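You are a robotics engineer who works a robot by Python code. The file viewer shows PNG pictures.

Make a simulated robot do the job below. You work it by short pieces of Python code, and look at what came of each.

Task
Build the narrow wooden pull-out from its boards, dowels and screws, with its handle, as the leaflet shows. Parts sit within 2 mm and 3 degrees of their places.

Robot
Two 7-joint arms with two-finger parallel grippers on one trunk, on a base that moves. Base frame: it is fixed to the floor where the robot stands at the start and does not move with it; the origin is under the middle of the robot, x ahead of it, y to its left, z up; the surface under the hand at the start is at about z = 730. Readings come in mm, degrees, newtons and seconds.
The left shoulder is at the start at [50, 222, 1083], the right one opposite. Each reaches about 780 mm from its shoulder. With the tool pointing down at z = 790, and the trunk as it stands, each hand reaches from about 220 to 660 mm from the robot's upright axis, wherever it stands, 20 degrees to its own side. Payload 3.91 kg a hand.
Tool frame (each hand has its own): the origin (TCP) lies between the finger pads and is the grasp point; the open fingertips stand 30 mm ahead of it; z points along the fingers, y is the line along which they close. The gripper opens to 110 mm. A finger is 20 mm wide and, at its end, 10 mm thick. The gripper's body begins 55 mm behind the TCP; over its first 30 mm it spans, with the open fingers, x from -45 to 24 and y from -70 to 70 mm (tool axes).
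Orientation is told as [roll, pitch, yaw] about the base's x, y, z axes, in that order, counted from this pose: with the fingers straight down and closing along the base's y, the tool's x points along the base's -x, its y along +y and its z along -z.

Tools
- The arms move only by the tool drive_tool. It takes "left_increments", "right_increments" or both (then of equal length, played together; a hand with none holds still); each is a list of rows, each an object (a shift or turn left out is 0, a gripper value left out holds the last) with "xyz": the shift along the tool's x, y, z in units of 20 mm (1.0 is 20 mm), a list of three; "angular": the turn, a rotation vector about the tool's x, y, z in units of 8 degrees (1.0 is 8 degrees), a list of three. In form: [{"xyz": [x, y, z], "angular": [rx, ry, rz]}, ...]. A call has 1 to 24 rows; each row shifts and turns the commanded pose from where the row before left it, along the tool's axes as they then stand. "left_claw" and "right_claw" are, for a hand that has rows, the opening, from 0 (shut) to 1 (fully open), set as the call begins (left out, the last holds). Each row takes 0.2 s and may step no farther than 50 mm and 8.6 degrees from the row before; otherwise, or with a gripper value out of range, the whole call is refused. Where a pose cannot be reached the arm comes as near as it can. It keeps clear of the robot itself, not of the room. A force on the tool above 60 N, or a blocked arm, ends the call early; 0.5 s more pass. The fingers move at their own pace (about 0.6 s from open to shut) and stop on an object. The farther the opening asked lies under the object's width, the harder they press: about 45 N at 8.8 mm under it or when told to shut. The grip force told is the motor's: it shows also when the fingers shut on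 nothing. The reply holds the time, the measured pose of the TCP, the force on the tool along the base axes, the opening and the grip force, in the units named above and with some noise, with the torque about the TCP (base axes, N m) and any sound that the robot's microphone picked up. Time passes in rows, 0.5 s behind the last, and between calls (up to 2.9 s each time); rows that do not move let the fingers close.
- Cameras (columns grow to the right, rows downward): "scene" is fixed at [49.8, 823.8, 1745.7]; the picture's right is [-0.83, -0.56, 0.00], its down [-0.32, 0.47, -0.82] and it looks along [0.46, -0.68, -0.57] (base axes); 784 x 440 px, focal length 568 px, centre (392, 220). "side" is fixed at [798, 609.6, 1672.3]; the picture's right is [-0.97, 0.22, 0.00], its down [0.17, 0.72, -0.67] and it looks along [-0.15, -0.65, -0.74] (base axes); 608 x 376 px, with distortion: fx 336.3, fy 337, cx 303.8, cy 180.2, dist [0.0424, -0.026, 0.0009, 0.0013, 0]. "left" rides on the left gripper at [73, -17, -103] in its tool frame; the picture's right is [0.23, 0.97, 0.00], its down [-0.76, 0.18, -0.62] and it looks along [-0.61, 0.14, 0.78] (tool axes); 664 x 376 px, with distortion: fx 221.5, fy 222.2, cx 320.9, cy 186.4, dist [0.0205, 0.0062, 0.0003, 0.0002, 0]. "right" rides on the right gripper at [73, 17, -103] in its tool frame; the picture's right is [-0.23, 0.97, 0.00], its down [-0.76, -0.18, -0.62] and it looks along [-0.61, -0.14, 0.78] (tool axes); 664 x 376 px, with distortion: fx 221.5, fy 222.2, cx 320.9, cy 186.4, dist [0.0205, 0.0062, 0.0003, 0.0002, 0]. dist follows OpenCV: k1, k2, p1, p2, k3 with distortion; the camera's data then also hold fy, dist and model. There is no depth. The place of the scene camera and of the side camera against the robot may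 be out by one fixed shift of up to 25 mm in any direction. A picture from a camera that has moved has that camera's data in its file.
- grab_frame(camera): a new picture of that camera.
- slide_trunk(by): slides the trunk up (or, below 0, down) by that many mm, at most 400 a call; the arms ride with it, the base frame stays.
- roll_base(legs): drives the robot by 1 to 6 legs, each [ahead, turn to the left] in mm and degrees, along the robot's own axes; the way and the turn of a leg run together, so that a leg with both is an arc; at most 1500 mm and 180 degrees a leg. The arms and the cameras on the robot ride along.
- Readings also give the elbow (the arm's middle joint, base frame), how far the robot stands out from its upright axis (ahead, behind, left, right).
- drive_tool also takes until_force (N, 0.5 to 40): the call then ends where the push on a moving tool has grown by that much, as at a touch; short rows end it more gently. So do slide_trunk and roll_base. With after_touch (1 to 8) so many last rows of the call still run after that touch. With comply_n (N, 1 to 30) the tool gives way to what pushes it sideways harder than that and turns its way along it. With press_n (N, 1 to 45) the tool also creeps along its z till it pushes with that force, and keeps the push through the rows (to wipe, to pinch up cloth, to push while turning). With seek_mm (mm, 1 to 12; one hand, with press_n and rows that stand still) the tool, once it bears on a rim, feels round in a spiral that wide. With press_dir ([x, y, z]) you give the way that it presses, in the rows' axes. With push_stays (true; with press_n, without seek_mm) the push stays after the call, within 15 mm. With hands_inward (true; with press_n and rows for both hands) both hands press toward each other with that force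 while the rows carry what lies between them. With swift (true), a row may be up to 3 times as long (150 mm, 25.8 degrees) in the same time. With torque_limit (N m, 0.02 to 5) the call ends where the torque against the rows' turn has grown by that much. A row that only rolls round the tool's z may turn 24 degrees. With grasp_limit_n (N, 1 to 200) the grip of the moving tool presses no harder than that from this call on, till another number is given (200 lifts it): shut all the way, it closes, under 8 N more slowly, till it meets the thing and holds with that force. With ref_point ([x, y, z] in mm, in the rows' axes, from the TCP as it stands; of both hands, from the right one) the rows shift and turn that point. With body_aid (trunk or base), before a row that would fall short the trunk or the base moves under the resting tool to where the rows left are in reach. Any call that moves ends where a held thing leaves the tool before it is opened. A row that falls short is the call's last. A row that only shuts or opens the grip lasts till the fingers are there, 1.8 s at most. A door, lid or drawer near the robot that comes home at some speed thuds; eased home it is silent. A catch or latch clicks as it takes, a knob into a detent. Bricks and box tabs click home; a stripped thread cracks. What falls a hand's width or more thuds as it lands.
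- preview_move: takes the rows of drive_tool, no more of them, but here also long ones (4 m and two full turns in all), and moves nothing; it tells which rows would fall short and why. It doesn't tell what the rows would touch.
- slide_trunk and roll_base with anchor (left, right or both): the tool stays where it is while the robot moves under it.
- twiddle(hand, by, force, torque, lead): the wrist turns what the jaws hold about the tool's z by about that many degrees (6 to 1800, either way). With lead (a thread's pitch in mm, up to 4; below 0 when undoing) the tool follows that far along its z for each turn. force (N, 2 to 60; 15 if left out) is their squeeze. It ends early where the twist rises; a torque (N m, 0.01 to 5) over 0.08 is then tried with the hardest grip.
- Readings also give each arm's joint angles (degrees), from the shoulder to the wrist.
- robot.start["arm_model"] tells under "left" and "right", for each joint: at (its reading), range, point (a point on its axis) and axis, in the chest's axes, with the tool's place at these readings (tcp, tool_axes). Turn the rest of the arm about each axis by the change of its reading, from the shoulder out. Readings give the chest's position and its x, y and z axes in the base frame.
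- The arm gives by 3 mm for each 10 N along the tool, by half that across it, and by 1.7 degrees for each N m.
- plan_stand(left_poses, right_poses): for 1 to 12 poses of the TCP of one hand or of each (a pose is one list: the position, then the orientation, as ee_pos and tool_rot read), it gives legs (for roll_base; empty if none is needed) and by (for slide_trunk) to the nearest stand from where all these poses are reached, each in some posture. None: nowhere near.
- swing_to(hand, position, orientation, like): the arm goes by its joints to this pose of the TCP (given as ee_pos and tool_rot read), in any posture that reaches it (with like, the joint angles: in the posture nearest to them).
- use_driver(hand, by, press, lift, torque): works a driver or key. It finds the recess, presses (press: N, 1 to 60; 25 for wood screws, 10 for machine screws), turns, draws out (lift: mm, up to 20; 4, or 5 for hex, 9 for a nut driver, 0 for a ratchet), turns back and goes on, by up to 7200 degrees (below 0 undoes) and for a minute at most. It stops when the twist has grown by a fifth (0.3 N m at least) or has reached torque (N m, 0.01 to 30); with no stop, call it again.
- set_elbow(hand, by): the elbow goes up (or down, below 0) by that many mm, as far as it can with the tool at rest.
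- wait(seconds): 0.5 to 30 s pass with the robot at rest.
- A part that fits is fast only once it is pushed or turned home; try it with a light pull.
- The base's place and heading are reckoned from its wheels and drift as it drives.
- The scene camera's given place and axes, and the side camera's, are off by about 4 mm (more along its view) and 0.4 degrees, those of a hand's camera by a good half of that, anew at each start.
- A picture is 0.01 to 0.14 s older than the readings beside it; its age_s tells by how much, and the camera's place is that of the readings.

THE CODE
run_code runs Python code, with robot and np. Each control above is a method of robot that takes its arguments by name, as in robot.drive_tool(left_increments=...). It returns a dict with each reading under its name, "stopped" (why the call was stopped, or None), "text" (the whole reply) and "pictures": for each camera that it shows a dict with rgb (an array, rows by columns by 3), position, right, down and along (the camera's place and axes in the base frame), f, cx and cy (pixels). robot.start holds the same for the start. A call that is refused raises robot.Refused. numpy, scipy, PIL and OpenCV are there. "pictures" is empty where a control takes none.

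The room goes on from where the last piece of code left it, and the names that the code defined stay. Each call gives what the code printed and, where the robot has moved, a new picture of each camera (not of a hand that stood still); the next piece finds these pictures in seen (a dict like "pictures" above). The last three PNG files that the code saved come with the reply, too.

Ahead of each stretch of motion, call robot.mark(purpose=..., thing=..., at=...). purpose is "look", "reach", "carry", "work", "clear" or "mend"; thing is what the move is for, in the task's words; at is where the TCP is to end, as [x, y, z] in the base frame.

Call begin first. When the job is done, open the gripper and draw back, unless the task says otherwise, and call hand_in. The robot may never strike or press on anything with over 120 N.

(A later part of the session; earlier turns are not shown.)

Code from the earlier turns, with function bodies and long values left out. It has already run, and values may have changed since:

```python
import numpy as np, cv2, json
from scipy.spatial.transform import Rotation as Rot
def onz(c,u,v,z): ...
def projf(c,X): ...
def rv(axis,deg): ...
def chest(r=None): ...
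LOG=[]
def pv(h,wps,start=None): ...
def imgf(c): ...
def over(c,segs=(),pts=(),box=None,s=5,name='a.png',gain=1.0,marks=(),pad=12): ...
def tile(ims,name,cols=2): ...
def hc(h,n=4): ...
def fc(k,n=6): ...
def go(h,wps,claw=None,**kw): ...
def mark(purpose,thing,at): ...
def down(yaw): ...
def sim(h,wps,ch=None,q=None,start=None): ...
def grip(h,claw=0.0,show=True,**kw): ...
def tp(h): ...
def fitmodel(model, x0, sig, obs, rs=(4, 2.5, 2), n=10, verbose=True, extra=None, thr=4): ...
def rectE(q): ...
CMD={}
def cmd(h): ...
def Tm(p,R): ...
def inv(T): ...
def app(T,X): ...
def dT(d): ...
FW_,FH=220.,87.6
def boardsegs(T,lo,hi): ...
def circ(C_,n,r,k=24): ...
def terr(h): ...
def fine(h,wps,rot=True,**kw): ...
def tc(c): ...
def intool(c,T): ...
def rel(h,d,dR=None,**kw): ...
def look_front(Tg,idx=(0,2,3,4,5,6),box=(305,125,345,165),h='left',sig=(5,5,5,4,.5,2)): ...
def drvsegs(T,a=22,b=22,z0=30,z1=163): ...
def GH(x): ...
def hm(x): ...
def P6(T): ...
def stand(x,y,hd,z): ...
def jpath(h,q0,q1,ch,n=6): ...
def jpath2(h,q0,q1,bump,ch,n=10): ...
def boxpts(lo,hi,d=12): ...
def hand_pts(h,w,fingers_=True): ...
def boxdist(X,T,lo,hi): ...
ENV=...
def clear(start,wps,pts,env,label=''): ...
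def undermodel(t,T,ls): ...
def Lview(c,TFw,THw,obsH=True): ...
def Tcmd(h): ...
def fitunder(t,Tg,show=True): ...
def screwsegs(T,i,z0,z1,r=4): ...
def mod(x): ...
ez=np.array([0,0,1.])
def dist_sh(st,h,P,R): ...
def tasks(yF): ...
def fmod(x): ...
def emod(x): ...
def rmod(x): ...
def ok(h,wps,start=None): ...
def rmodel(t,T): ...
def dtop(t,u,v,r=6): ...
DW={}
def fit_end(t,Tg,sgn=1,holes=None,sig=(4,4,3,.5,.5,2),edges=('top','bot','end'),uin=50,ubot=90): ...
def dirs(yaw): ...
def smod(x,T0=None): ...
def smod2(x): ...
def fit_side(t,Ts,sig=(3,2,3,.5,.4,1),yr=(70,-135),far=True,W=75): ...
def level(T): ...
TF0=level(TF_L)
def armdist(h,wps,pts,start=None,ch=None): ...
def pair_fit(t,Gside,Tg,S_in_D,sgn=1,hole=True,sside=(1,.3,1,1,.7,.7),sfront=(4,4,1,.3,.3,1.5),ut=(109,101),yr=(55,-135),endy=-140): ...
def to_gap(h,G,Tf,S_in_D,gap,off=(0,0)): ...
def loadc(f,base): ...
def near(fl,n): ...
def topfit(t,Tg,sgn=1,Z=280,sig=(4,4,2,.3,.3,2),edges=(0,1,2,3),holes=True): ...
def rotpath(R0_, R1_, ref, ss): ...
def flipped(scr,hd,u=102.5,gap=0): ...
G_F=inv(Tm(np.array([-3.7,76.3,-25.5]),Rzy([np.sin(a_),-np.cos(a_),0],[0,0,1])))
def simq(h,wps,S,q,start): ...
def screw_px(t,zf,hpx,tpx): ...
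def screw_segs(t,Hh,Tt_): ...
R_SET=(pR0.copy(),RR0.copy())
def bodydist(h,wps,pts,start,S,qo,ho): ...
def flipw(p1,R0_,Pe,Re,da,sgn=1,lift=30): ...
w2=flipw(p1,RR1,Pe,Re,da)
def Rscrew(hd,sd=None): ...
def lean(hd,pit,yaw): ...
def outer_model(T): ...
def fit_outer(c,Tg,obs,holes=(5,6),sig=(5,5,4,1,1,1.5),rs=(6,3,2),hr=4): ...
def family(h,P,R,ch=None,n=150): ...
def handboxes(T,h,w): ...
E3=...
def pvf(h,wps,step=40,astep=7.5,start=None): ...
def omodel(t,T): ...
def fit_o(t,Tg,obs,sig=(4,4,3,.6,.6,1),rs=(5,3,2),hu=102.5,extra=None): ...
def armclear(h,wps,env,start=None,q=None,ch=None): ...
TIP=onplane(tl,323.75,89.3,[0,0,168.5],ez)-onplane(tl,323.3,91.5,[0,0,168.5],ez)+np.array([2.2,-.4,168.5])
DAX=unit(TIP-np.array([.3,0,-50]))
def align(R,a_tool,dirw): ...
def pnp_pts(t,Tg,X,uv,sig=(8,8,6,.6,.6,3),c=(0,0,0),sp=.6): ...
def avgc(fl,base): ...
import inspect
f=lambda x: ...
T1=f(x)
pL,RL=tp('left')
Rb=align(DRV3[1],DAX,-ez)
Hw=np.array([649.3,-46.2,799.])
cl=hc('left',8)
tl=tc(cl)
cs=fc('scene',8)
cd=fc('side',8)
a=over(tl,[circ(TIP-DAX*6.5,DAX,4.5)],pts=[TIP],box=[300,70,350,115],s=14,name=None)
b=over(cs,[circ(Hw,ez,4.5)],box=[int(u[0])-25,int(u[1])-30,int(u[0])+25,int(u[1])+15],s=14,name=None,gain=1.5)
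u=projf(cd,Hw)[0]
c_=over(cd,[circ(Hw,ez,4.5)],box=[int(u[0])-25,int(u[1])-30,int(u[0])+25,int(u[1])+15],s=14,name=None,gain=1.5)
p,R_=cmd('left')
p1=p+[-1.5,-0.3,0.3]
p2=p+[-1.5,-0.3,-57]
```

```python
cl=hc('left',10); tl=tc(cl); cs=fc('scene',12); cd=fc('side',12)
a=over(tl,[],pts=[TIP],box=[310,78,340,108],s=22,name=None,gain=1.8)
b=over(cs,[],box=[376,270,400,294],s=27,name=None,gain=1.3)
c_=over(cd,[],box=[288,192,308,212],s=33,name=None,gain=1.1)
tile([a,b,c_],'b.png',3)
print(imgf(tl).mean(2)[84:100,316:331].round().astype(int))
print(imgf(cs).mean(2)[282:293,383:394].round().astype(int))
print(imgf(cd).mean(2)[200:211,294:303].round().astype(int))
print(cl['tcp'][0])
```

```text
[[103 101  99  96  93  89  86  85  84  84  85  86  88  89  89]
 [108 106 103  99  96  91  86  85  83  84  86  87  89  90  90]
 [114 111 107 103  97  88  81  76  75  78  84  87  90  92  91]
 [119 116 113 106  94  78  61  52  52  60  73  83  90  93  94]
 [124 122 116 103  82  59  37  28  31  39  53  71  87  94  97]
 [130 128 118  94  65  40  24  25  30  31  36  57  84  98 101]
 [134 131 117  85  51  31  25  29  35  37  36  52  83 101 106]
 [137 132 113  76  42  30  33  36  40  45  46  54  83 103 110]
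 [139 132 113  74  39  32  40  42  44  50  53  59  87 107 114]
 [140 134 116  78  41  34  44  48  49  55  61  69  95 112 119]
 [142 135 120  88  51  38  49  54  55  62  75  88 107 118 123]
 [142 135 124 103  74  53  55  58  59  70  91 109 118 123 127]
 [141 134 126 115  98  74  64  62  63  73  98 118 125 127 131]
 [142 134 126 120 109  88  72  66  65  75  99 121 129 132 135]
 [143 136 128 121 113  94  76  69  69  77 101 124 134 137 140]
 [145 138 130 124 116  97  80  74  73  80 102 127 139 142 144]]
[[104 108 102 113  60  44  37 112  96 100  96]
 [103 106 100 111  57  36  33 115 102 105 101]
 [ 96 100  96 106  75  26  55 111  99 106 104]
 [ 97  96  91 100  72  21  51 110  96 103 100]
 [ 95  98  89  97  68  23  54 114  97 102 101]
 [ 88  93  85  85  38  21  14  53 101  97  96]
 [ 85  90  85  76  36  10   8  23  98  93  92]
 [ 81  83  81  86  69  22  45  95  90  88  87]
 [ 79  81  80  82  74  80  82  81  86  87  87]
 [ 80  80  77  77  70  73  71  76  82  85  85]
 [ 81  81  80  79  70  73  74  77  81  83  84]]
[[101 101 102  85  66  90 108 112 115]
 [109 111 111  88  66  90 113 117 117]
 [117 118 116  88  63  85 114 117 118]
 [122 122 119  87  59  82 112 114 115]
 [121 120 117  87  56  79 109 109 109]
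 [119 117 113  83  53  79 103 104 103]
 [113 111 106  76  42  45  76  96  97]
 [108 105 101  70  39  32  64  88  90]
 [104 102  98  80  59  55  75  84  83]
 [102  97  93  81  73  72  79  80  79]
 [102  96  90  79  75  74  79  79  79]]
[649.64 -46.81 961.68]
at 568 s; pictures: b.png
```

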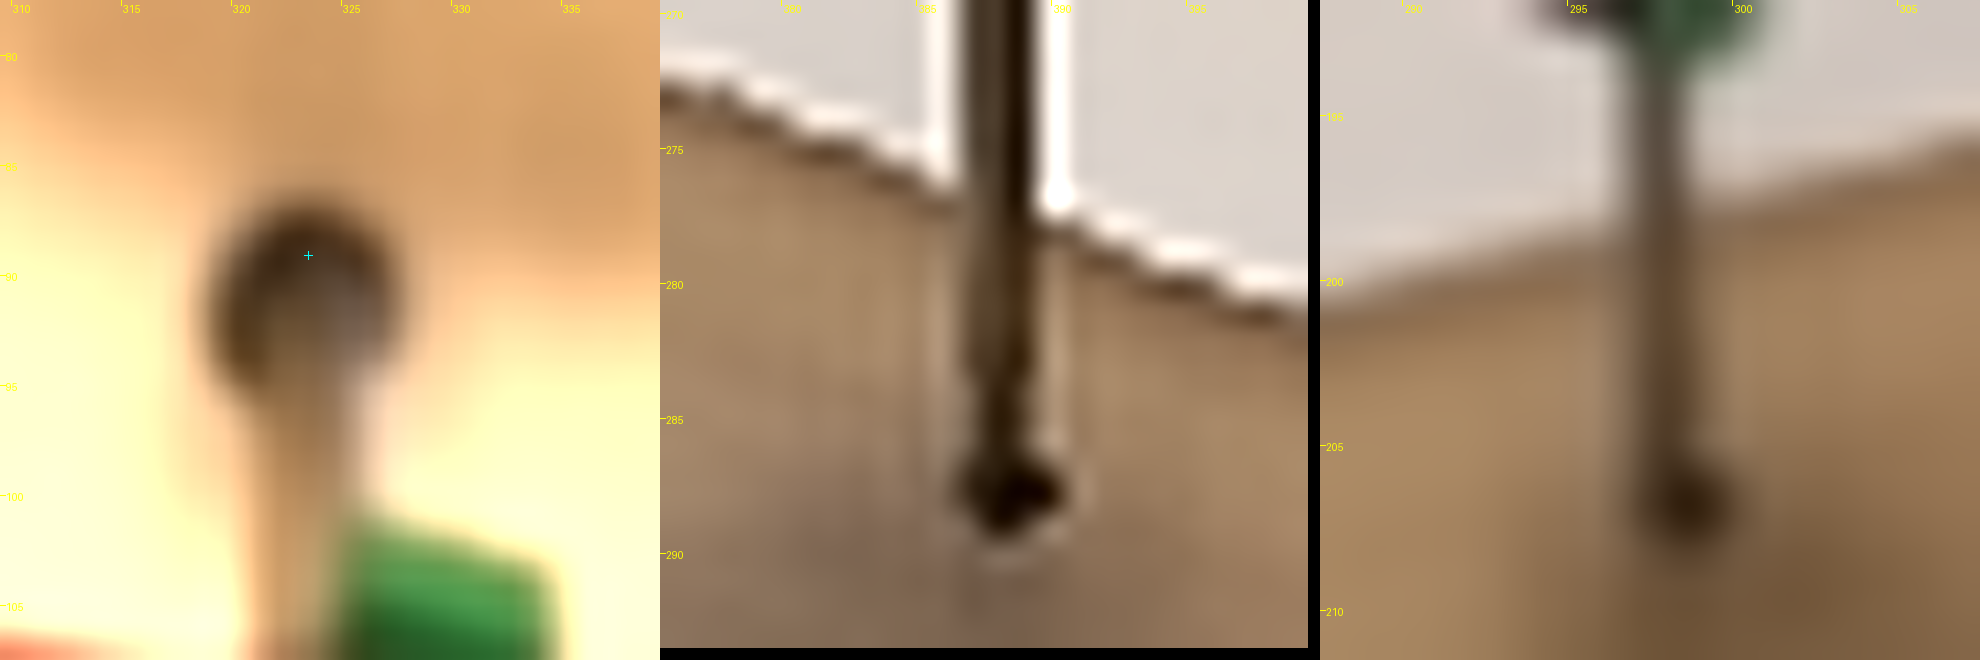

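```python
Tb=ENV['block'][0]
a=over(cs,boardsegs(Tb,(-96,-35,0),(96,35,70)),s=None,name=None,gain=1.3)
b=over(cd,boardsegs(Tb,(-96,-35,0),(96,35,70)),s=None,name=None,gain=1.3)
tile([a,b],'a.png',2)
over(cl,[],box=[265,25,465,145],s=6,name='b.png')
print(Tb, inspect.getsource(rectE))
```

```text
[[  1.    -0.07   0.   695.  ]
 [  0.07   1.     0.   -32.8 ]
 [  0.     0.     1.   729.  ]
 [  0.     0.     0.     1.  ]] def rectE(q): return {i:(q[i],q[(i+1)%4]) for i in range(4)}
at 568 s; pictures: b.png
```

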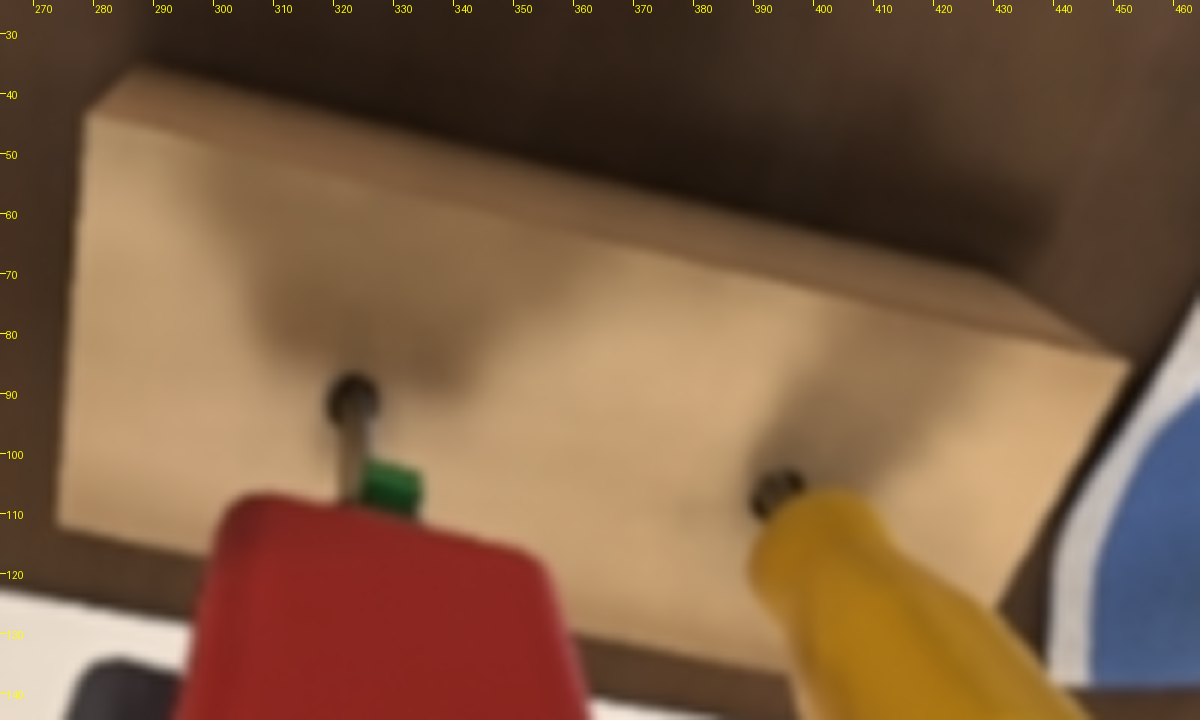

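```python
A=onz(cl,287.5,35,729);B=onz(cl,428.5,69,729); print(A,B,np.linalg.norm(A-B))
for z in (790,793,796,799,802):
    a=onz(cl,278.7,43.3,z);b=onz(cl,453,84.2,z); c_=onz(cl,274,111.7,z); print(z,a,b,np.linalg.norm(a-b).round(1),np.linalg.norm(a-c_).round(1),onz(cl,323.4,91.4,z))
print('tip',app(Tm(*cl['tcp']),TIP))
def mb(x):
    T=Tm(np.array([695+x[0],-32.8+x[1],729+x[5]]),rv(ez,4+x[2])); L=96+x[3]; H_=70+x[4]; W_=35+x[6]
    P=lambda a,b,c:app(T,[a*L,b*W_,c*H_])
    return {'tn':(P(-1,1,1),P(1,1,1)),'bn':(P(-1,1,0),P(1,1,0)),'tf':(P(-1,-1,1),P(1,-1,1)),'t0':(P(-1,-1,1),P(-1,1,1)),'t1':(P(1,-1,1),P(1,1,1)),'b0':(P(-1,-1,0),P(-1,1,0)),'v0':(P(-1,-1,0),P(-1,-1,1)),'v1':(P(1,1,0),P(1,1,1)),'b1':(P(1,-1,0),P(1,1,0))}
x=fitmodel(mb,np.zeros(7),(5,5,2,4,8,2,3),[(cs,k,(.1,.9)) for k in('tn','bn','t0','t1','b0','v0','v1')]+[(cs,'tf',(.05,.2)),(cs,'tf',(.35,.65))]+[(cd,k,(.1,.9)) for k in('tn','bn','t0','t1','b1')]+[(cd,'tf',(.35,.6))],rs=(3,2,1.5),n=12,thr=2)
a=over(cs,[list(v) for v in mb(x).values()],s=9,name=None,gain=1.3);b=over(cd,[list(v) for v in mb(x).values()],s=9,name=None,gain=1.3); tile([a,b],'c.png',2)
```

```text
[594.14 -14.37 729.  ] [782.97  -1.25 729.  ] 189.27803489851584
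790 [592.68 -15.75 790.  ] [789.78  -2.16 790.  ] 197.6 72.5 [649.95 -48.42 790.  ]
793 [593.06 -15.25 793.  ] [787.98  -1.82 793.  ] 195.4 71.7 [649.7  -47.56 793.  ]
796 [593.44 -14.76 796.  ] [786.19  -1.47 796.  ] 193.2 70.9 [649.45 -46.71 796.  ]
799 [593.83 -14.26 799.  ] [784.39  -1.12 799.  ] 191.0 70.1 [649.2  -45.85 799.  ]
802 [594.21 -13.77 802.  ] [782.59  -0.78 802.  ] 188.8 69.3 [648.94 -44.99 802.  ]
tip [649.15 -45.1  793.13]
fit [ 0.52  0.35 -0.14 -0.59 -0.3   1.12 -0.34] [('tn', 12, -0.09, 0.08), ('bn', 12, -0.07, 0.07), ('t0', 11, -0.08, 0.06), ('t1', 12, -0.09, 0.09), ('b0', 7, -0.08, 0.61), ('v0', 10, -0.38, 0.4), ('v1', 10, -0.06, 0.22), ('tf', 12, 0.06, 0.05), ('tf', 11, 0.01, 0.1), ('tn', 12, 0.08, 0.11), ('bn', 12, 0.16, 0.08), ('t0', 12, -0.14, 0.08), ('t1', 12, 0.19, 0.12), ('b1', 12, -0.21, 0.31), ('tf', 12, 0.1, 0.05)]
at 568 s; pictures: c.png
```

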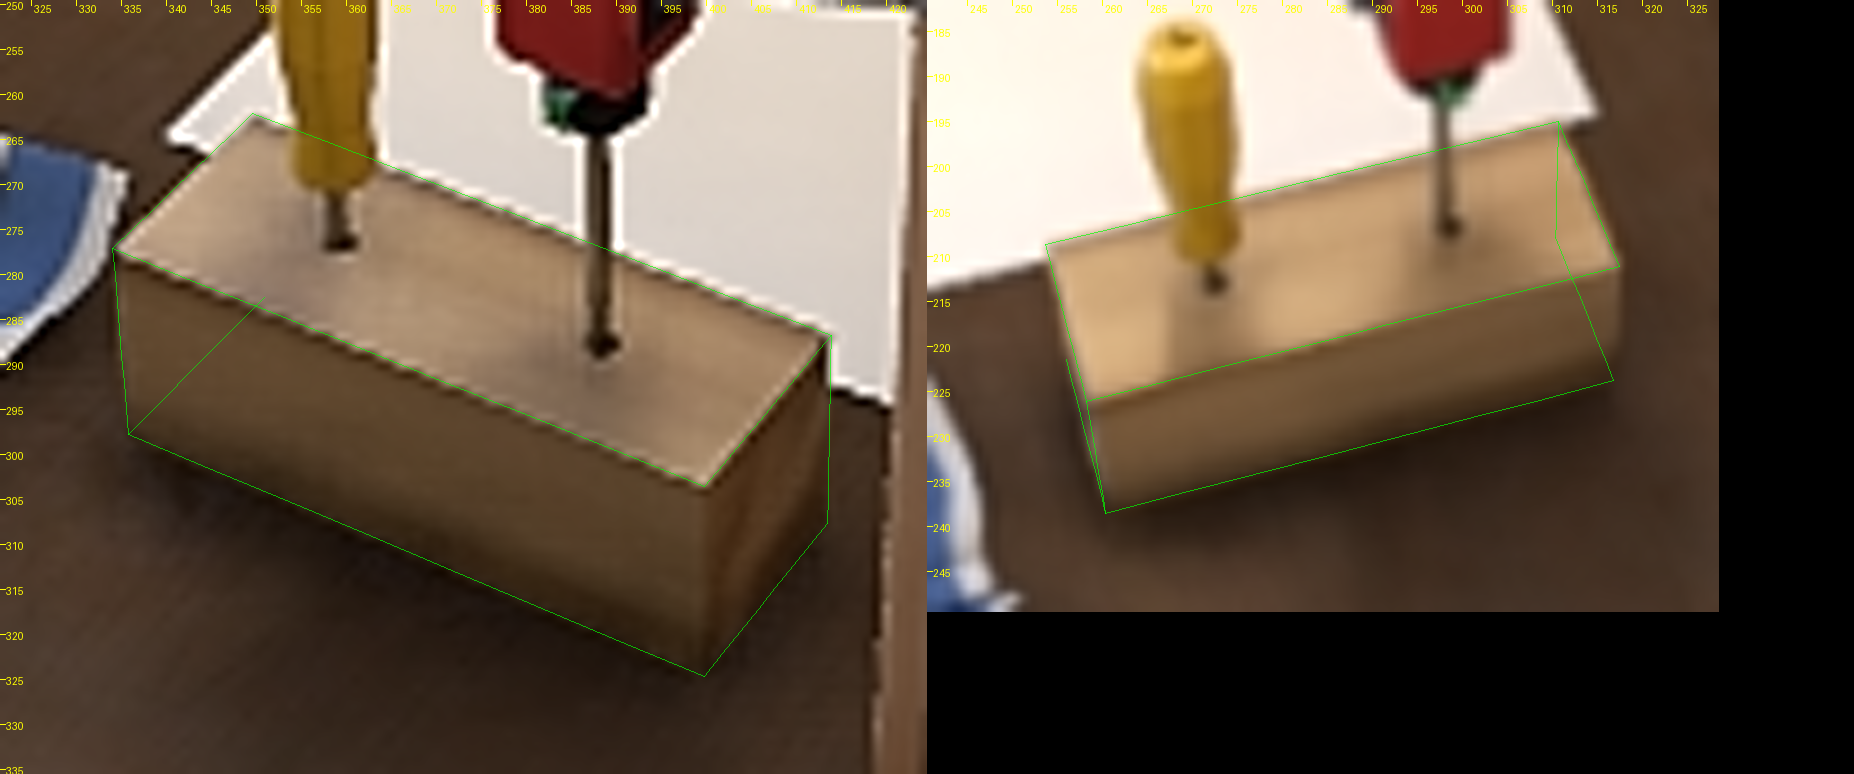

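```python
p,R_=cmd('left'); p1=p+[-1.2,-0.1,2.5]
mark('mend','electric driver',p1)
r=go('left',[(p1,R_)],pad=1)
cl=hc('left',10); tl=tc(cl); cs=fc('scene',12); cd=fc('side',12)
a=over(tl,[],pts=[TIP],box=[310,78,340,108],s=22,name=None,gain=1.5)
b=over(cs,[],box=[376,270,400,294],s=27,name=None,gain=1.3)
c_=over(cd,[],box=[288,192,308,212],s=33,name=None,gain=1.1)
tile([a,b,c_],'b.png',3)
print(imgf(tl).mean(2)[84:100,316:331].round().astype(int))
print(imgf(cs).mean(2)[282:293,383:394].round().astype(int))
print(imgf(cd).mean(2)[200:211,294:303].round().astype(int))
print(cl['tcp'][0])
```

```text
t=568.4 stopped=None
  L p=[648.1 -47.8 963.9] rpy=[ -0.   -0.7 -87.4] F=[0.4, 1.2, -3.9] T=[0.18, -0.01, 0.04] w=41.5 g=44.7 q=[82, 34, -92, 47, 90, -80, -37] el=[451, 163, 1198]
  | stops so far: 1
  err left [0.29 0.86 0.25] 0.27
[[109 106 103  99  95  91  87  85  84  84  84  86  88  90  91]
 [114 111 107 103  98  92  86  80  77  77  80  84  88  91  92]
 [118 115 112 106  99  89  75  62  54  55  64  75  86  92  95]
 [123 119 116 109  95  77  56  37  28  30  39  56  76  93  99]
 [126 123 119 109  87  62  40  25  21  21  22  35  63  91 103]
 [130 126 121 108  79  49  34  29  30  28  23  25  52  88 107]
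 [132 128 121 105  71  42  35  35  38  39  35  27  47  85 111]
 [134 128 120 103  68  41  41  42  42  48  50  37  47  86 114]
 [136 128 120 103  70  44  46  47  47  54  58  45  58  98 121]
 [137 128 118 106  79  53  51  52  52  59  62  57  81 115 129]
 [138 128 117 107  90  67  58  58  58  64  71  82 107 128 133]
 [139 129 117 107  96  79  67  63  63  70  88 108 126 134 136]
 [139 130 118 109  99  85  72  66  66  75  99 124 134 137 139]
 [140 131 121 112 103  88  75  69  68  78 103 128 138 140 142]
 [141 133 123 116 107  92  78  72  71  80 105 131 143 145 147]
 [144 136 128 121 113  96  81  75  74  82 106 133 146 149 150]]
[[104 106 105 105 106  35  37  87 101 100  97]
 [103 105 106 104 106  31  34 106 105 105 103]
 [ 98 100 102  99 105  27  32 103 103 107 105]
 [ 98  97  98  96 103  25  29 102  98 104 104]
 [ 96  97  98  95 107  27  27 102  99 103 103]
 [ 91  93  95  85  11  32  30  59  99  97  98]
 [ 87  90  92  68   7  15  11  22  97  94  96]
 [ 83  84  83  87  81  24  46  98  88  88  90]
 [ 80  83  81  84  81  80  79  83  87  87  87]
 [ 80  82  79  78  77  73  72  76  83  85  85]
 [ 82  81  80  79  76  73  75  78  80  82  84]]
[[101 101 102  94  66  72 110 114 116]
 [109 110 111 100  69  73 115 118 120]
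 [117 118 116 102  70  71 114 118 119]
 [122 121 118 104  69  68 111 114 115]
 [122 120 118 106  66  64 107 109 110]
 [119 118 117 101  63  61  99 102 102]
 [114 113 109  72  49  47  75  93  95]
 [109 108 104  61  35  35  64  87  89]
 [107 104 102  81  56  56  76  85  83]
 [105 100  96  83  73  73  80  82  80]
 [104  97  92  83  75  75  80  81  80]]
[648.23 -47.81 963.93]
at 572 s; pictures: scene, side, b.png
```

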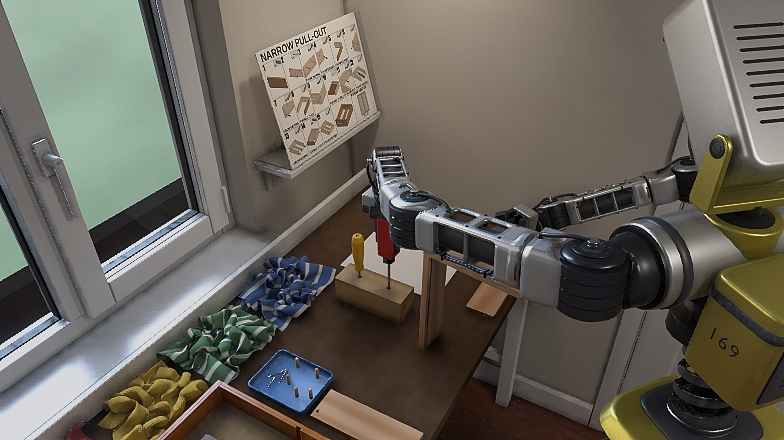

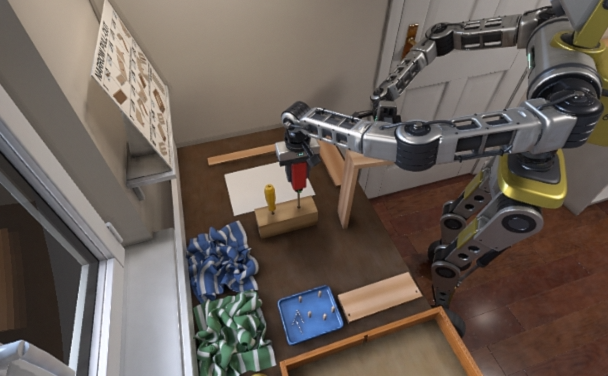

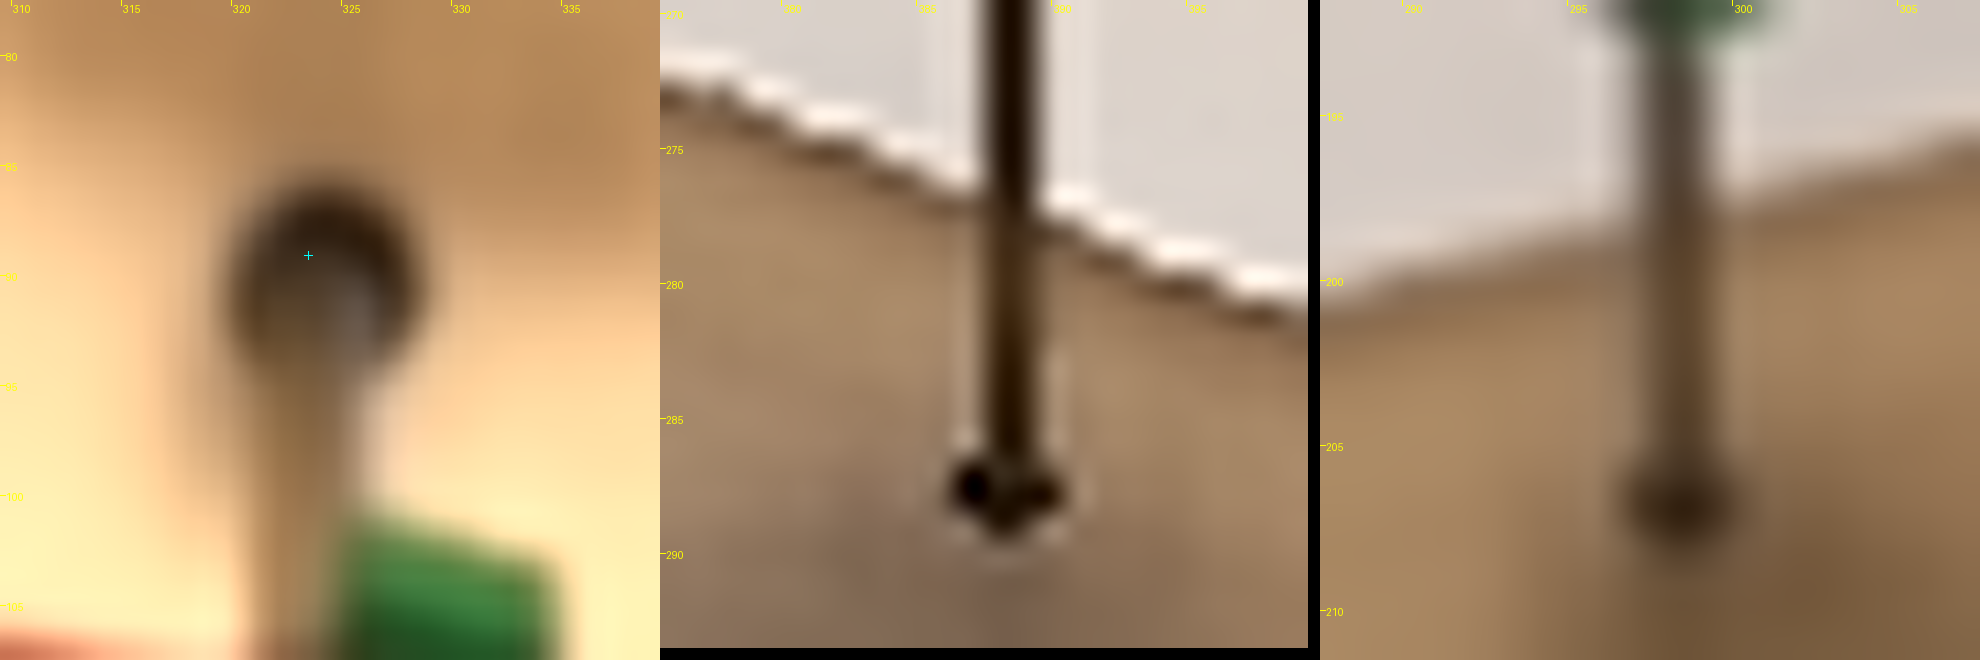

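```python
p,R_=cmd('left'); p1=p+[0,0.7,-0.5]; p2=p+[0,0.7,-60]
mark('carry','electric driver',p2+[0,0,2])
r=go('left',[(p1,R_),(p1+[0,0,-4],R_),(p2,R_)],until_force=7,step=12)
```

```text
t=575.8 stopped=stopped in row 8 (left hand): the force on the tool changed by as much as was asked; the commanded pose now lies on the row's line, as far along as the tool got
  L p=[646.6 -47.9 907.8] rpy=[  0.2  -0.9 -87.4] F=[0.2, 1.3, -2.0] T=[0.17, -0.06, 0.05] w=41.5 g=44.8 q=[76, 30, -90, 40, 88, -75, -40] el=[444, 147, 1165]
  | stops so far: 1 | stopped in row 8 (left hand): the force on the tool changed by as much as was asked; the commanded pose now lies on the row's line, as far along as the tool got
  err left [ 1.83  1.68 -3.6 ] 0.22
at 576 s; pictures: scene, left, side
```

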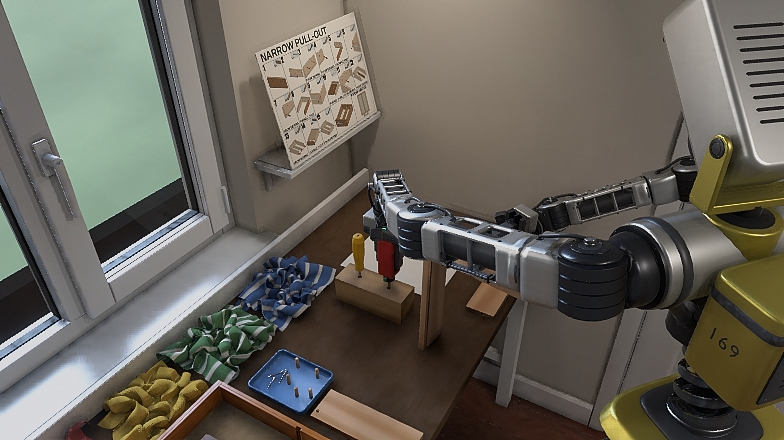

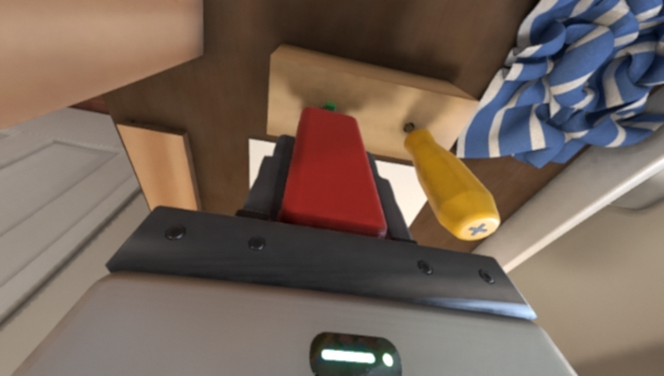

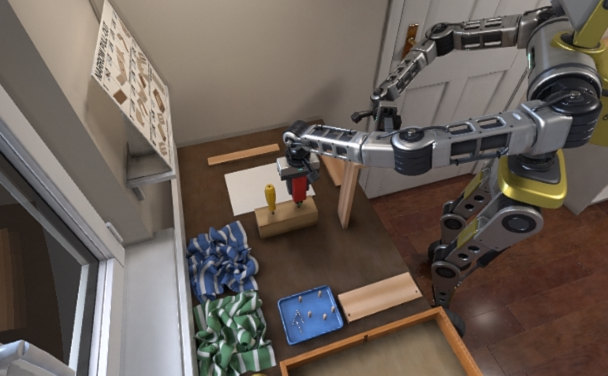

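```python
cl=hc('left',8); DRV_SEAT_PIC=cl; DRV_SEAT=cl['tcp']; print(DRV_SEAT)
cr=hc('right',8); tr=tc(cr)
E=rmodel(tr,G_F)
# from the left camera's fit over the screw
TLs=Tm(np.array([497.68,-33.33,1203.95]),RL); TW=TLs@T1; G_l=inv(Tm(*cr['tcp']))@TW
print('G_F',G_F,'\nG_l',G_l,np.degrees(Rot.from_matrix((inv(G_F)@G_l)[:3,:3]).as_rotvec()),(inv(G_F)@G_l)[:3,3])
a=over(tr,[list(v) for v in rmodel(tr,G_F).values()],box=[220,0,400,240],s=4,name=None)
b=over(tr,[list(v) for v in rmodel(tr,G_l).values()],box=[220,0,400,240],s=4,name=None)
tile([a,b],'a.png',2)
for i,e in enumerate(LOG):
    if 330<e['t']<470: 
        l=e.get('left_true'); r_=e.get('right_true')
        print(i,round(e['t'],1),'L',np.round(e['left_ee_pos']).astype(int),np.round(e['left_tool_rot']).astype(int),round(e['left_grip_width']),np.round(e['left_joint angles']).astype(int),'R',np.round(e['right_ee_pos']).astype(int),np.round(e['right_tool_rot']).astype(int),round(e['chest position'][2]))
```

```text
(array([646.59, -47.78, 907.76]), array([[-0.05,  1.  ,  0.  ],
       [ 1.  ,  0.05, -0.02],
       [-0.02,  0.  , -1.  ]]))
G_F [[  0.96   0.26   0.   -16.56]
 [  0.     0.     1.    25.5 ]
 [  0.26  -0.96  -0.    74.57]
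 [  0.     0.     0.     1.  ]] 
G_l [[  0.96   0.27   0.01 -15.07]
 [ -0.01  -0.     1.    24.47]
 [  0.27  -0.96   0.    71.91]
 [  0.     0.     0.     1.  ]] [-0.1   0.38 -0.54] [ 0.74  2.96 -1.03]
144 331.5 L [396 138 895] [ 0 62 94] 75 [  80  126 -102  136  146  -36   98] R [369   3 719] [ 90   0 -70] 1054
145 334.6 L [397 138 885] [ 0 62 94] 75 [  81  125 -104  135  146  -35   96] R [369   3 719] [ 91   0 -70] 1054
146 335.2 L [397 138 885] [ 0 62 94] 75 [  80  125 -104  135  146  -35   96] R [369   3 719] [ 91   0 -70] 1054
147 340.4 L [398 138 879] [ 0 63 94] 75 [  82  124 -107  134  147  -34   93] R [369   3 719] [ 90   0 -70] 1054
148 348.3 L [395 139 866] [-1 63 94] 75 [  83  124 -111  133  148  -33   90] R [368   4 720] [ 90   0 -70] 1054
149 353.4 L [396 140 866] [ 0 62 94] 75 [  82  124 -110  134  147  -33   91] R [368   4 720] [ 90   0 -70] 1054
150 356.6 L [397 138 866] [ 0 62 94] 75 [  82  123 -109  134  147  -33   92] R [368   4 720] [ 90   0 -70] 1054
151 357.5 L [398 138 867] [ 0 62 95] 102 [  81  123 -109  134  146  -33   93] R [368   4 720] [ 90   0 -70] 1054
152 359.6 L [ 396  139 1069] [ 0 62 94] 102 [ 83 126 -61 133 151 -57 133] R [368   4 720] [ 90   0 -70] 1051
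153 363.4 L [ 396  138 1069] [ 0 62 94] 3 [ 83 126 -61 133 151 -57 133] R [368   4 720] [ 90   0 -70] 1051
154 364.7 L [ 405  134 1051] [ 0 62 94] 3 [ 82 125 -65 133 149 -54 130] R [368   4 720] [ 90   0 -70] 1051
155 368.2 L [ 406  138 1046] [-3 64 93] 3 [ 84 127 -68 134 150 -52 127] R [368   4 720] [ 90   0 -70] 1052
156 370.9 L [ 407  172 1066] [ 0 61 94] 15 [ 88 128 -65 128 150 -64 130] R [368   4 720] [ 90   0 -70] 1054
157 380.9 L [581 255 977] [-35  23 -21] 14 [ 134   74 -138   54  137 -115    8] R [368   4 720] [ 90   0 -70] 1054
158 383.9 L [685 240 811] [  0   0 -92] 14 [ 101   68 -120   59  104  -75  -68] R [368   4 720] [ 90   0 -70] 1053
159 390.0 L [684 239 767] [  0   0 -92] 11 [  94   66 -119   56  107  -70  -69] R [368   4 720] [ 90   0 -70] 1053
160 394.5 L [684 238 765] [  0   0 -92] 11 [  93   66 -119   56  107  -69  -69] R [368   4 720] [ 90   0 -70] 1053
161 395.2 L [684 238 765] [  0   0 -92] 11 [  93   66 -119   56  107  -69  -69] R [368   4 720] [ 90   0 -70] 1053
162 398.6 L [685 238 765] [  0   0 -92] 3 [  93   66 -119   56  107  -69  -69] R [368   4 720] [ 90   0 -70] 1053
163 400.0 L [684 239 812] [  0   0 -92] 3 [ 100   69 -117   59  103  -76  -68] R [368   4 720] [ 90   0 -70] 1053
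164 405.1 L [684 239 812] [  0   0 -92] 3 [  99   69 -117   59  103  -76  -68] R [344   2 768] [ 90   0 -70] 1053
165 405.8 L [684 239 812] [  0   0 -92] 3 [  99   69 -117   59  103  -76  -68] R [345   2 768] [ 90   0 -70] 1053
166 408.7 L [686 239 989] [  0   0 -92] 3 [ 101   68 -119   58  104  -76  -68] R [346   2 944] [ 90   0 -70] 1230
167 421.7 L [ 605  202 1046] [-36 -14   8] 3 [ 112  102 -114   99  106  -55   32] R [ 359  -10 1036] [-118   70   85] 1231
168 425.6 L [ 526  142 1093] [-55  72  39] 3 [ 117  112 -127  105  161  -50   73] R [ 395  -41 1062] [-90  -1 161] 1229
169 426.4 L [ 526  142 1093] [-55  72  39] 3 [ 117  112 -127  105  161  -50   73] R [ 394  -41 1062] [-90  -1 161] 1229
170 431.0 L [ 526  142 1093] [-55  72  39] 3 [ 117  112 -127  105  161  -50   73] R [ 395  -41 1043] [-90   0 161] 1229
171 433.7 L [ 525  142 1094] [-55  72  39] 3 [ 117  112 -127  105  161  -50   73] R [ 394  -41 1034] [-90   1 161] 1230
172 434.5 L [ 525  142 1094] [-55  72  39] 3 [ 117  112 -127  105  161  -50   73] R [ 394  -41 1034] [-90   1 161] 1230
173 448.5 L [ 530   15 1090] [-4 65 88] 3 [  97   88 -108  110  146  -31  110] R [ 394  -41 1034] [-90   1 161] 1230
174 452.0 L [ 502  -30 1101] [-8 65 75] 3 [ 30  75 -31 110 123 -43 125] R [ 395  -42 1034] [-90   1 161] 1231
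175 453.5 L [ 526    9 1068] [ 0 86 90] 3 [ -3  47  10 103 123 -53 110] R [ 395  -42 1034] [-90   1 161] 1231
176 457.7 L [ 503   -4 1049] [ 1 86 91] 3 [ -6  44   8 106 120 -50 109] R [ 395  -41 1033] [-90   1 161] 1231
177 464.5 L [ 502   -4 1038] [ 1 86 91] 3 [ -6  43   8 105 120 -50 107] R [ 395  -42 1033] [-90   1 161] 1231
178 465.2 L [ 502   -4 1038] [ 1 86 91] 3 [ -6  43   8 105 120 -50 107] R [ 395  -42 1033] [-90   1 161] 1231
179 466.5 L [ 503   -4 1038] [-4 86 86] 13 [ -6  43   8 105 120 -50 106] R [ 395  -41 1033] [-90   1 161] 1231
180 468.8 L [ 503   49 1068] [-3 86 87] 13 [-15  46  21 108 126 -56 108] R [ 395  -42 1033] [-90   1 161] 1231
at 579 s; pictures: a.png
```

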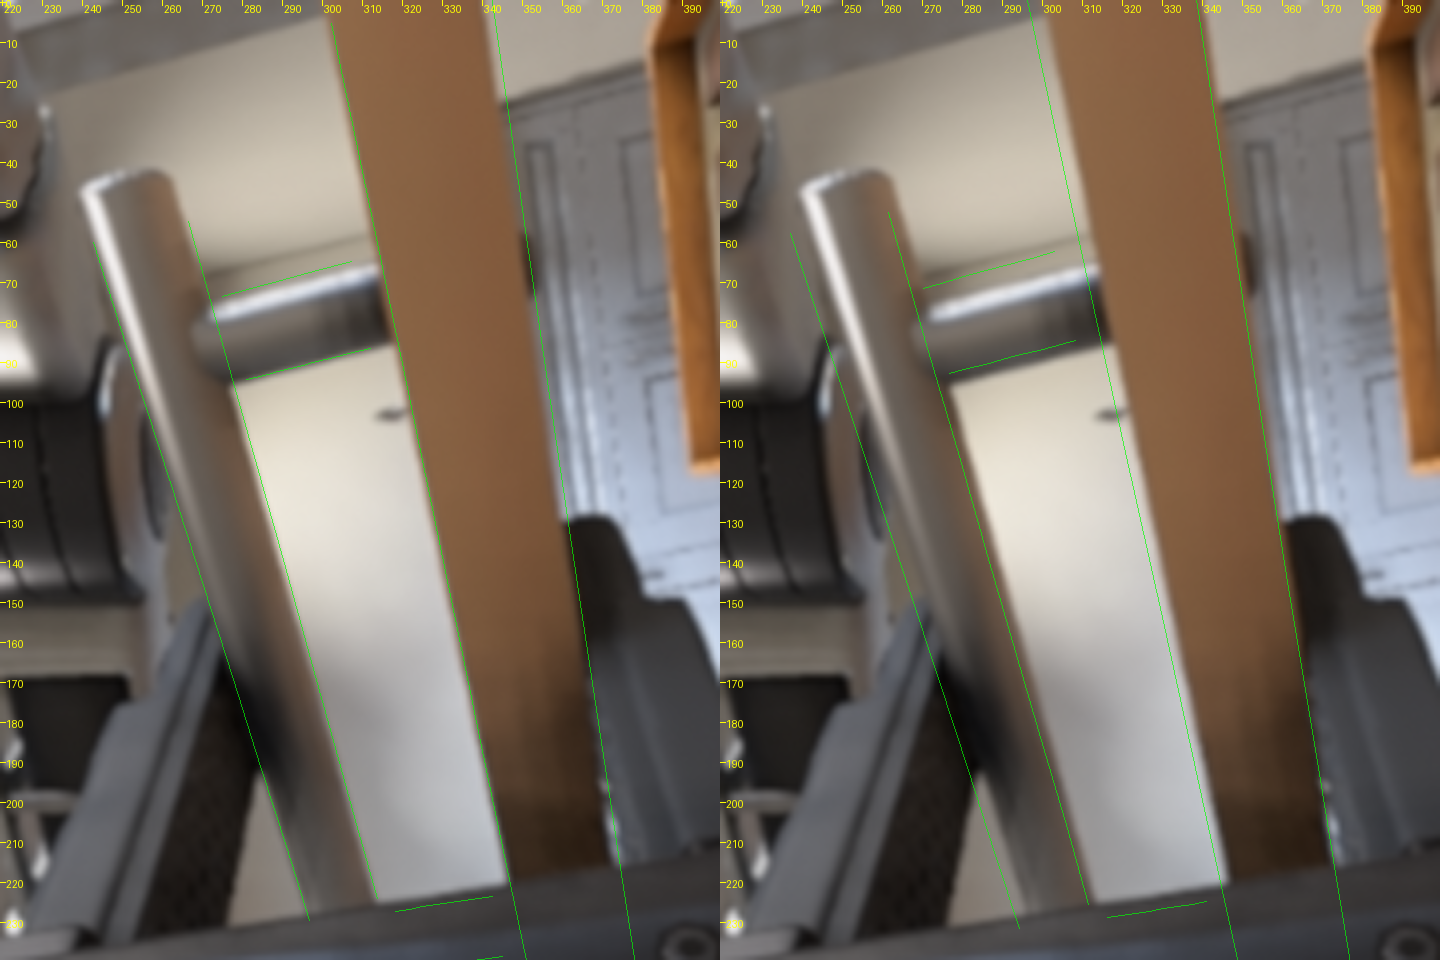

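```python
C=Tm(np.array([0,66.3,0.]),np.eye(3)); f=lambda x:G_F@C@dT(x)@inv(C)
x=fitmodel(lambda x:rmodel(tr,f(x)),np.zeros(6),(3,3,1,.5,.5,3),[(tr,'e0',(.02,.35)),(tr,'e1',(.02,.5)),(tr,'b0',(.05,.35)),(tr,'b1',(.05,.35)),(tr,'b1',(.6,.8)),(tr,'p0',(.1,.9)),(tr,'p1',(.1,.9))],rs=(4,3,2),n=12,thr=3)
G2=f(x); print(G2)
yawin=lambda G:np.degrees(np.arctan2(G[2,0],G[0,0]))
print(yawin(G_F),yawin(G2),yawin(G_l),yawin(inv(Tm(*R_SET))@TF0), app(G_F,[0,66.3,0]),app(G2,[0,66.3,0]),app(G_l,[0,66.3,0]),app(inv(Tm(*R_SET))@TF0,[0,66.3,0]))
print(TW,np.degrees(np.arctan2(TW[1,0],TW[0,0])))
for i,e in enumerate(LOG):
    if 225<e['t']<332: 
        print(i,round(e['t'],1),'L',np.round(e['left_ee_pos']).astype(int),np.round(e['left_tool_rot']).astype(int),round(e['left_grip_width']),np.round(e['left_joint angles']).astype(int),np.round(e['left_ft_force']),'R',np.round(e['right_ee_pos']).astype(int),round(e['chest position'][2]))
```

```text
fit [-0.21 -2.52 -0.81  0.8   0.02 -2.2 ] [('e0', 12, -0.21, 0.17), ('e1', 12, 0.13, 0.26), ('b0', 12, -0.48, 0.31), ('b1', 9, 0.89, 0.11), ('b1', 12, 0.06, 0.09), ('p0', 12, -0.34, 0.09), ('p1', 12, 0.31, 0.07)]
[[  0.95   0.3   -0.   -19.88]
 [ -0.     0.01   1.    23.76]
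 [  0.3   -0.95   0.01  76.22]
 [  0.     0.     0.     1.  ]]
15.299999999999999 17.50140879715582 15.83539902553427 16.422718278772358 [ 0.93 25.5  10.62] [ 0.06 24.69 13.  ] [ 3.02 24.36  8.13] [-0.26 23.82  7.11]
[[   1.     -0.05    0.02  403.71]
 [  -0.05   -1.     -0.     31.85]
 [   0.02    0.     -1.   1009.51]
 [   0.      0.      0.      1.  ]] -3.1473306788892224
111 230.1 L [ 469 -127 1004] [  0   0 -91] 42 [ 103   31  -83   82   99 -104   -2] [-0.  0. -4.] R [350 -10 703] 1056
112 232.1 L [649 -47 989] [  0   0 -87] 42 [ 101   31  -86   43   90 -103  -39] [-0. -0. -2.] R [354  -9 702] 1060
113 233.8 L [650 -46 918] [  0   0 -88] 42 [ 93  34 -86  48  88 -97 -36] [ 0.  2. -2.] R [354  -9 702] 1060
114 235.1 L [648 -46 904] [  0   0 -88] 42 [ 92  35 -86  50  87 -95 -36] [-1.  0. -2.] R [354  -9 702] 1060
115 235.6 L [648 -46 904] [  0   0 -88] 42 [ 92  35 -86  50  87 -95 -36] [-0.  0. -2.] R [354  -9 702] 1060
116 236.5 L [647 -46 904] [  0   0 -88] 42 [ 92  35 -86  50  87 -95 -36] [-0.  0. -1.] R [355 -10 702] 1060
117 238.2 L [647 -46 904] [  0   0 -88] 42 [ 92  35 -86  50  87 -95 -36] [-0.  0. -2.] R [354 -11 701] 1060
118 238.8 L [648 -46 904] [  0   0 -88] 42 [ 92  35 -86  50  87 -95 -36] [ 1.  1. -3.] R [353 -10 699] 1060
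119 239.4 L [648 -46 905] [  0   0 -88] 66 [ 92  35 -86  50  87 -95 -36] [ 1.  0. -0.] R [353 -10 699] 1060
120 240.6 L [647 -45 990] [  0   0 -88] 66 [ 100   31  -83   42   87 -105  -39] [0. 0. 0.] R [330 -13 700] 1060
121 241.7 L [653   0 996] [  0   0 -88] 66 [ 100   39  -82   51   86 -106  -39] [-1. -0. -0.] R [322 -19 701] 1060
122 243.2 L [660 152 948] [  0   0 -88] 33 [  97   64  -84   67   88 -102  -47] [ 0. -0. -0.] R [320 -20 720] 1058
123 245.1 L [658 252 822] [  0   0 -87] 22 [ 82  77 -89  70  90 -83 -57] [ 0. -1.  0.] R [368   4 721] 1059
124 246.4 L [658 251 781] [  0   0 -87] 22 [ 76  75 -90  67  92 -76 -58] [ 1. -1. -0.] R [368   4 721] 1059
125 251.6 L [658 251 781] [  0   0 -87] 6 [ 76  75 -90  67  92 -76 -58] [-0. -0.  0.] R [368   4 720] 1059
126 252.3 L [658 251 781] [  0   0 -87] 6 [ 76  75 -90  67  92 -76 -58] [ 0. -0.  1.] R [368   4 720] 1059
127 257.5 L [408 114 824] [  0   0 -87] 6 [ 79  83 -89 134  81 -84   2] [ 0.  0. -0.] R [368   4 720] 1062
128 261.6 L [408 112 793] [  0   0 -87] 6 [ 74  81 -92 132  76 -79   2] [-0.  0.  0.] R [368   4 720] 1062
129 279.0 L [408 113 783] [  0   0 -87] 6 [ 70  81 -89 131  75 -78   2] [-6. -4.  7.] R [368   5 720] 1061
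130 283.6 L [408 112 774] [  0   0 -88] 6 [ 69  80 -90 130  74 -76   1] [-6.  3. 33.] R [368   5 720] 1062
131 286.9 L [408 112 774] [  0   0 -88] 6 [ 69  80 -90 130  74 -76   1] [-6.  3. 32.] R [368   5 720] 1062
132 288.4 L [409 112 774] [  0   0 -88] 6 [ 68  80 -90 130  74 -77   1] [-6. -3.  4.] R [369   5 720] 1061
133 292.2 L [410 113 775] [  0   0 -88] 6 [ 69  80 -89 130  74 -77   1] [-3. -5. -4.] R [370   5 719] 1061
134 294.6 L [409 111 776] [  0   0 -88] 27 [ 68  80 -89 130  74 -77   1] [ 0. -1.  1.] R [369   3 719] 1061
135 296.0 L [417  89 842] [  0   0 -87] 27 [ 76  77 -81 131  84 -88   3] [-0.  1.  0.] R [369   3 719] 1061
136 300.7 L [447 -98 851] [  0 -28 -88] 104 [ 74  56 -78 113  78 -64   7] [-0.  0.  0.] R [369   3 719] 1061
137 305.3 L [ 458 -272  811] [  0 -28 -86] 104 [ 75  21 -82  75  74 -61   4] [ 1. -1. -1.] R [369   3 719] 1061
138 309.3 L [ 460 -300  777] [  0 -28 -86] 104 [ 72  14 -82  64  74 -57  -1] [-0.  0. -0.] R [369   3 719] 1061
139 313.1 L [ 460 -302  778] [  0 -28 -86] 75 [ 72  14 -82  63  74 -57  -1] [ 0. -1. -0.] R [369   3 719] 1061
140 314.5 L [ 459 -296  822] [  0 -28 -86] 75 [ 76  17 -80  69  74 -62   2] [ 1.  0. -3.] R [369   3 719] 1061
141 316.4 L [ 459 -296  822] [  0 -28 -86] 75 [ 76  16 -80  68  74 -62   2] [-0. -0. -3.] R [369   3 719] 1061
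142 324.1 L [438 -78 935] [-47  15  -5] 75 [ 63  66 -59 114 107 -57  77] [-0.  0. -2.] R [369   3 719] 1064
143 327.4 L [400 137 923] [ 0 61 94] 75 [ 73 126 -91 136 152 -36  98] [-0.  1. -2.] R [369   3 719] 1056
144 331.5 L [396 138 895] [ 0 62 94] 75 [  80  126 -102  136  146  -36   98] [ 0. -0. -2.] R [369   3 719] 1054
at 579 s; pictures: none, as the robot has not moved
```

```python
G_F=G_F@C@dT(x*0.4)@inv(C); G_F0=G_F.copy(); print(G_F,yawin(G_F))
def shiftenv(E,d): return {k:(Tm(np.array(d,float),np.eye(3))@T,lo,hi) for k,(T,lo,hi) in E.items()}
EN=shiftenv(ENV,(-4,-9,0)); EN['sides']=(EN['sides'][0],(-38,-140,0),(38,140,15))
pR,RR=tp('right'); pL,RL=tp('left')
wR=[(pR+[0,0,30],RR)]+w2[::-1][1:]+[(np.array([347,2.8,950.]),R_SET[1])]
Lsh=np.vstack([boxpts((-110,0,-15),(110,FH,0)),boxpts((95,0,0),(110,75,280)),boxpts((-67,60,-51),(67,72,-15))])
Lp=app(G_F,Lsh)
clear((pR,RR),wR,np.vstack([Lp,hand_pts('right',50)]),EN,'flip back')
print(pv('right',wR)); qR=sim('right',wR)
dw=DW['dw1']+[-3,-7,0]; Rd_=down(-87)
wL=[(pL+[0,0,60],RL),(pL+[0,10,100],RL),(np.array([650,60,1030.]),Rd_),(np.array([dw[0],dw[1],1000.]),Rd_)]
clear((pL,RL),wL,hand_pts('left',66),{**{k:EN[k] for k in('yellow','tray','frame')},**{k:E3[k] for k in('front','side','handle')}},'L')
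qL=armclear('left',wL,{k:E3[k] for k in('front','side','handle')}); print(pv('left',wL))
print(bodydist('right',wR,Lp,(pR,RR),chest(),qL,'left'))
```

```text
[[  0.96   0.28  -0.   -17.89]
 [ -0.     0.01   1.    24.8 ]
 [  0.28  -0.96   0.01  75.24]
 [  0.     0.     0.     1.  ]] 16.180626861260787
  clear flip back {'table': (2, [394, -41, 1034]), 'block': (33, [374, -20, 1067]), 'sides': (55, [377, -22, 1070])}
every row is in reach
  sim right q [  36.   12.  -96.  100.  -64.  -36. -170.] err 0.0 minmargin 2 elbow [   0. -293.  993.] y -371.0 -233.0 zmin 951.0
  clear L {'yellow': (22, [647, -48, 908])}
  arm axis {'front': 137} [ 84.  75. -90.  73.  90. -83. -52.] [ 407.  366. 1223.]
every row is in reach
{'upper': 170, 'fore': 204, 'hand': 233, 'trunk': 300, 'head': 319}
at 582 s; pictures: scene, side
```

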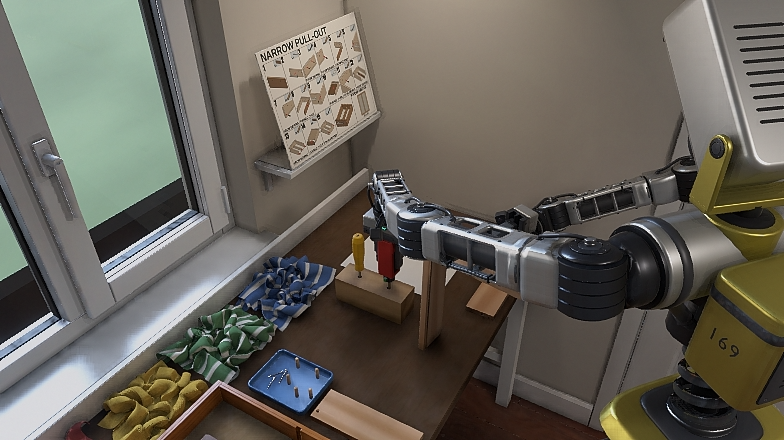

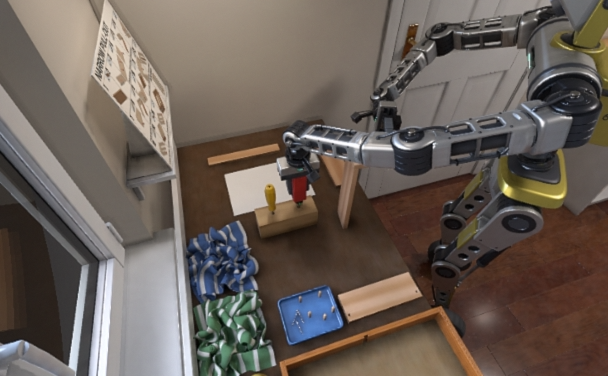

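```python
for i in (163,164,166,167,168): print(i,LOG[i]['right_joint angles'],LOG[i]['right_elbow'])
mark('clear','electric driver',pL+[0,0,100])
grip('left',0.6)
CMD.pop('left',None)
go('left',wL[:2],ease=False,show=False)
mark('reach','dowel',wL[-1][0])
go('left',wL[2:],claw=0.2)
```

```text
163 [29.2, 7.9, -90.7, 84.8, -83.0, -29.1, -154.5] [-7.1, -258.3, 793.5]
164 [34.1, 12.8, -94.4, 99.9, -63.9, -34.8, -171.8] [-7.4, -290.5, 808.9]
166 [34.3, 12.7, -94.6, 99.8, -63.8, -35.0, -171.7] [-5.9, -290.2, 984.4]
167 [23.2, 11.3, -74.0, 107.8, -56.8, -20.0, -83.0] [-35.3, -259.7, 962.4]
168 [76.8, 10.9, -103.9, 79.1, 12.6, 40.5, -28.1] [97.8, -358.9, 1154.8]
t=582.6 stopped=None
  L p=[647.9 -47.  906.5] rpy=[  0.1  -1.  -87.4] F=[0.3, -0.1, 0.1] T=[0.0, 0.02, -0.01] w=65.6 g=0.0 q=[76, 30, -90, 40, 88, -75, -40] el=[444, 147, 1165]
  | stops so far: 1
t=586.4 stopped=None
  L p=[ 653.9  217.5 1000.1] rpy=[ -0.1  -0.2 -87.3] F=[0.1, 1.1, -0.6] T=[0.0, -0.01, -0.03] w=22.1 g=0.1 q=[79, 74, -85, 71, 89, -84, -53] el=[406, 367, 1221]
  | stops so far: 1
  err left [-1.45 -0.14 -0.09] 0.43
at 587 s; pictures: scene, left, side
```

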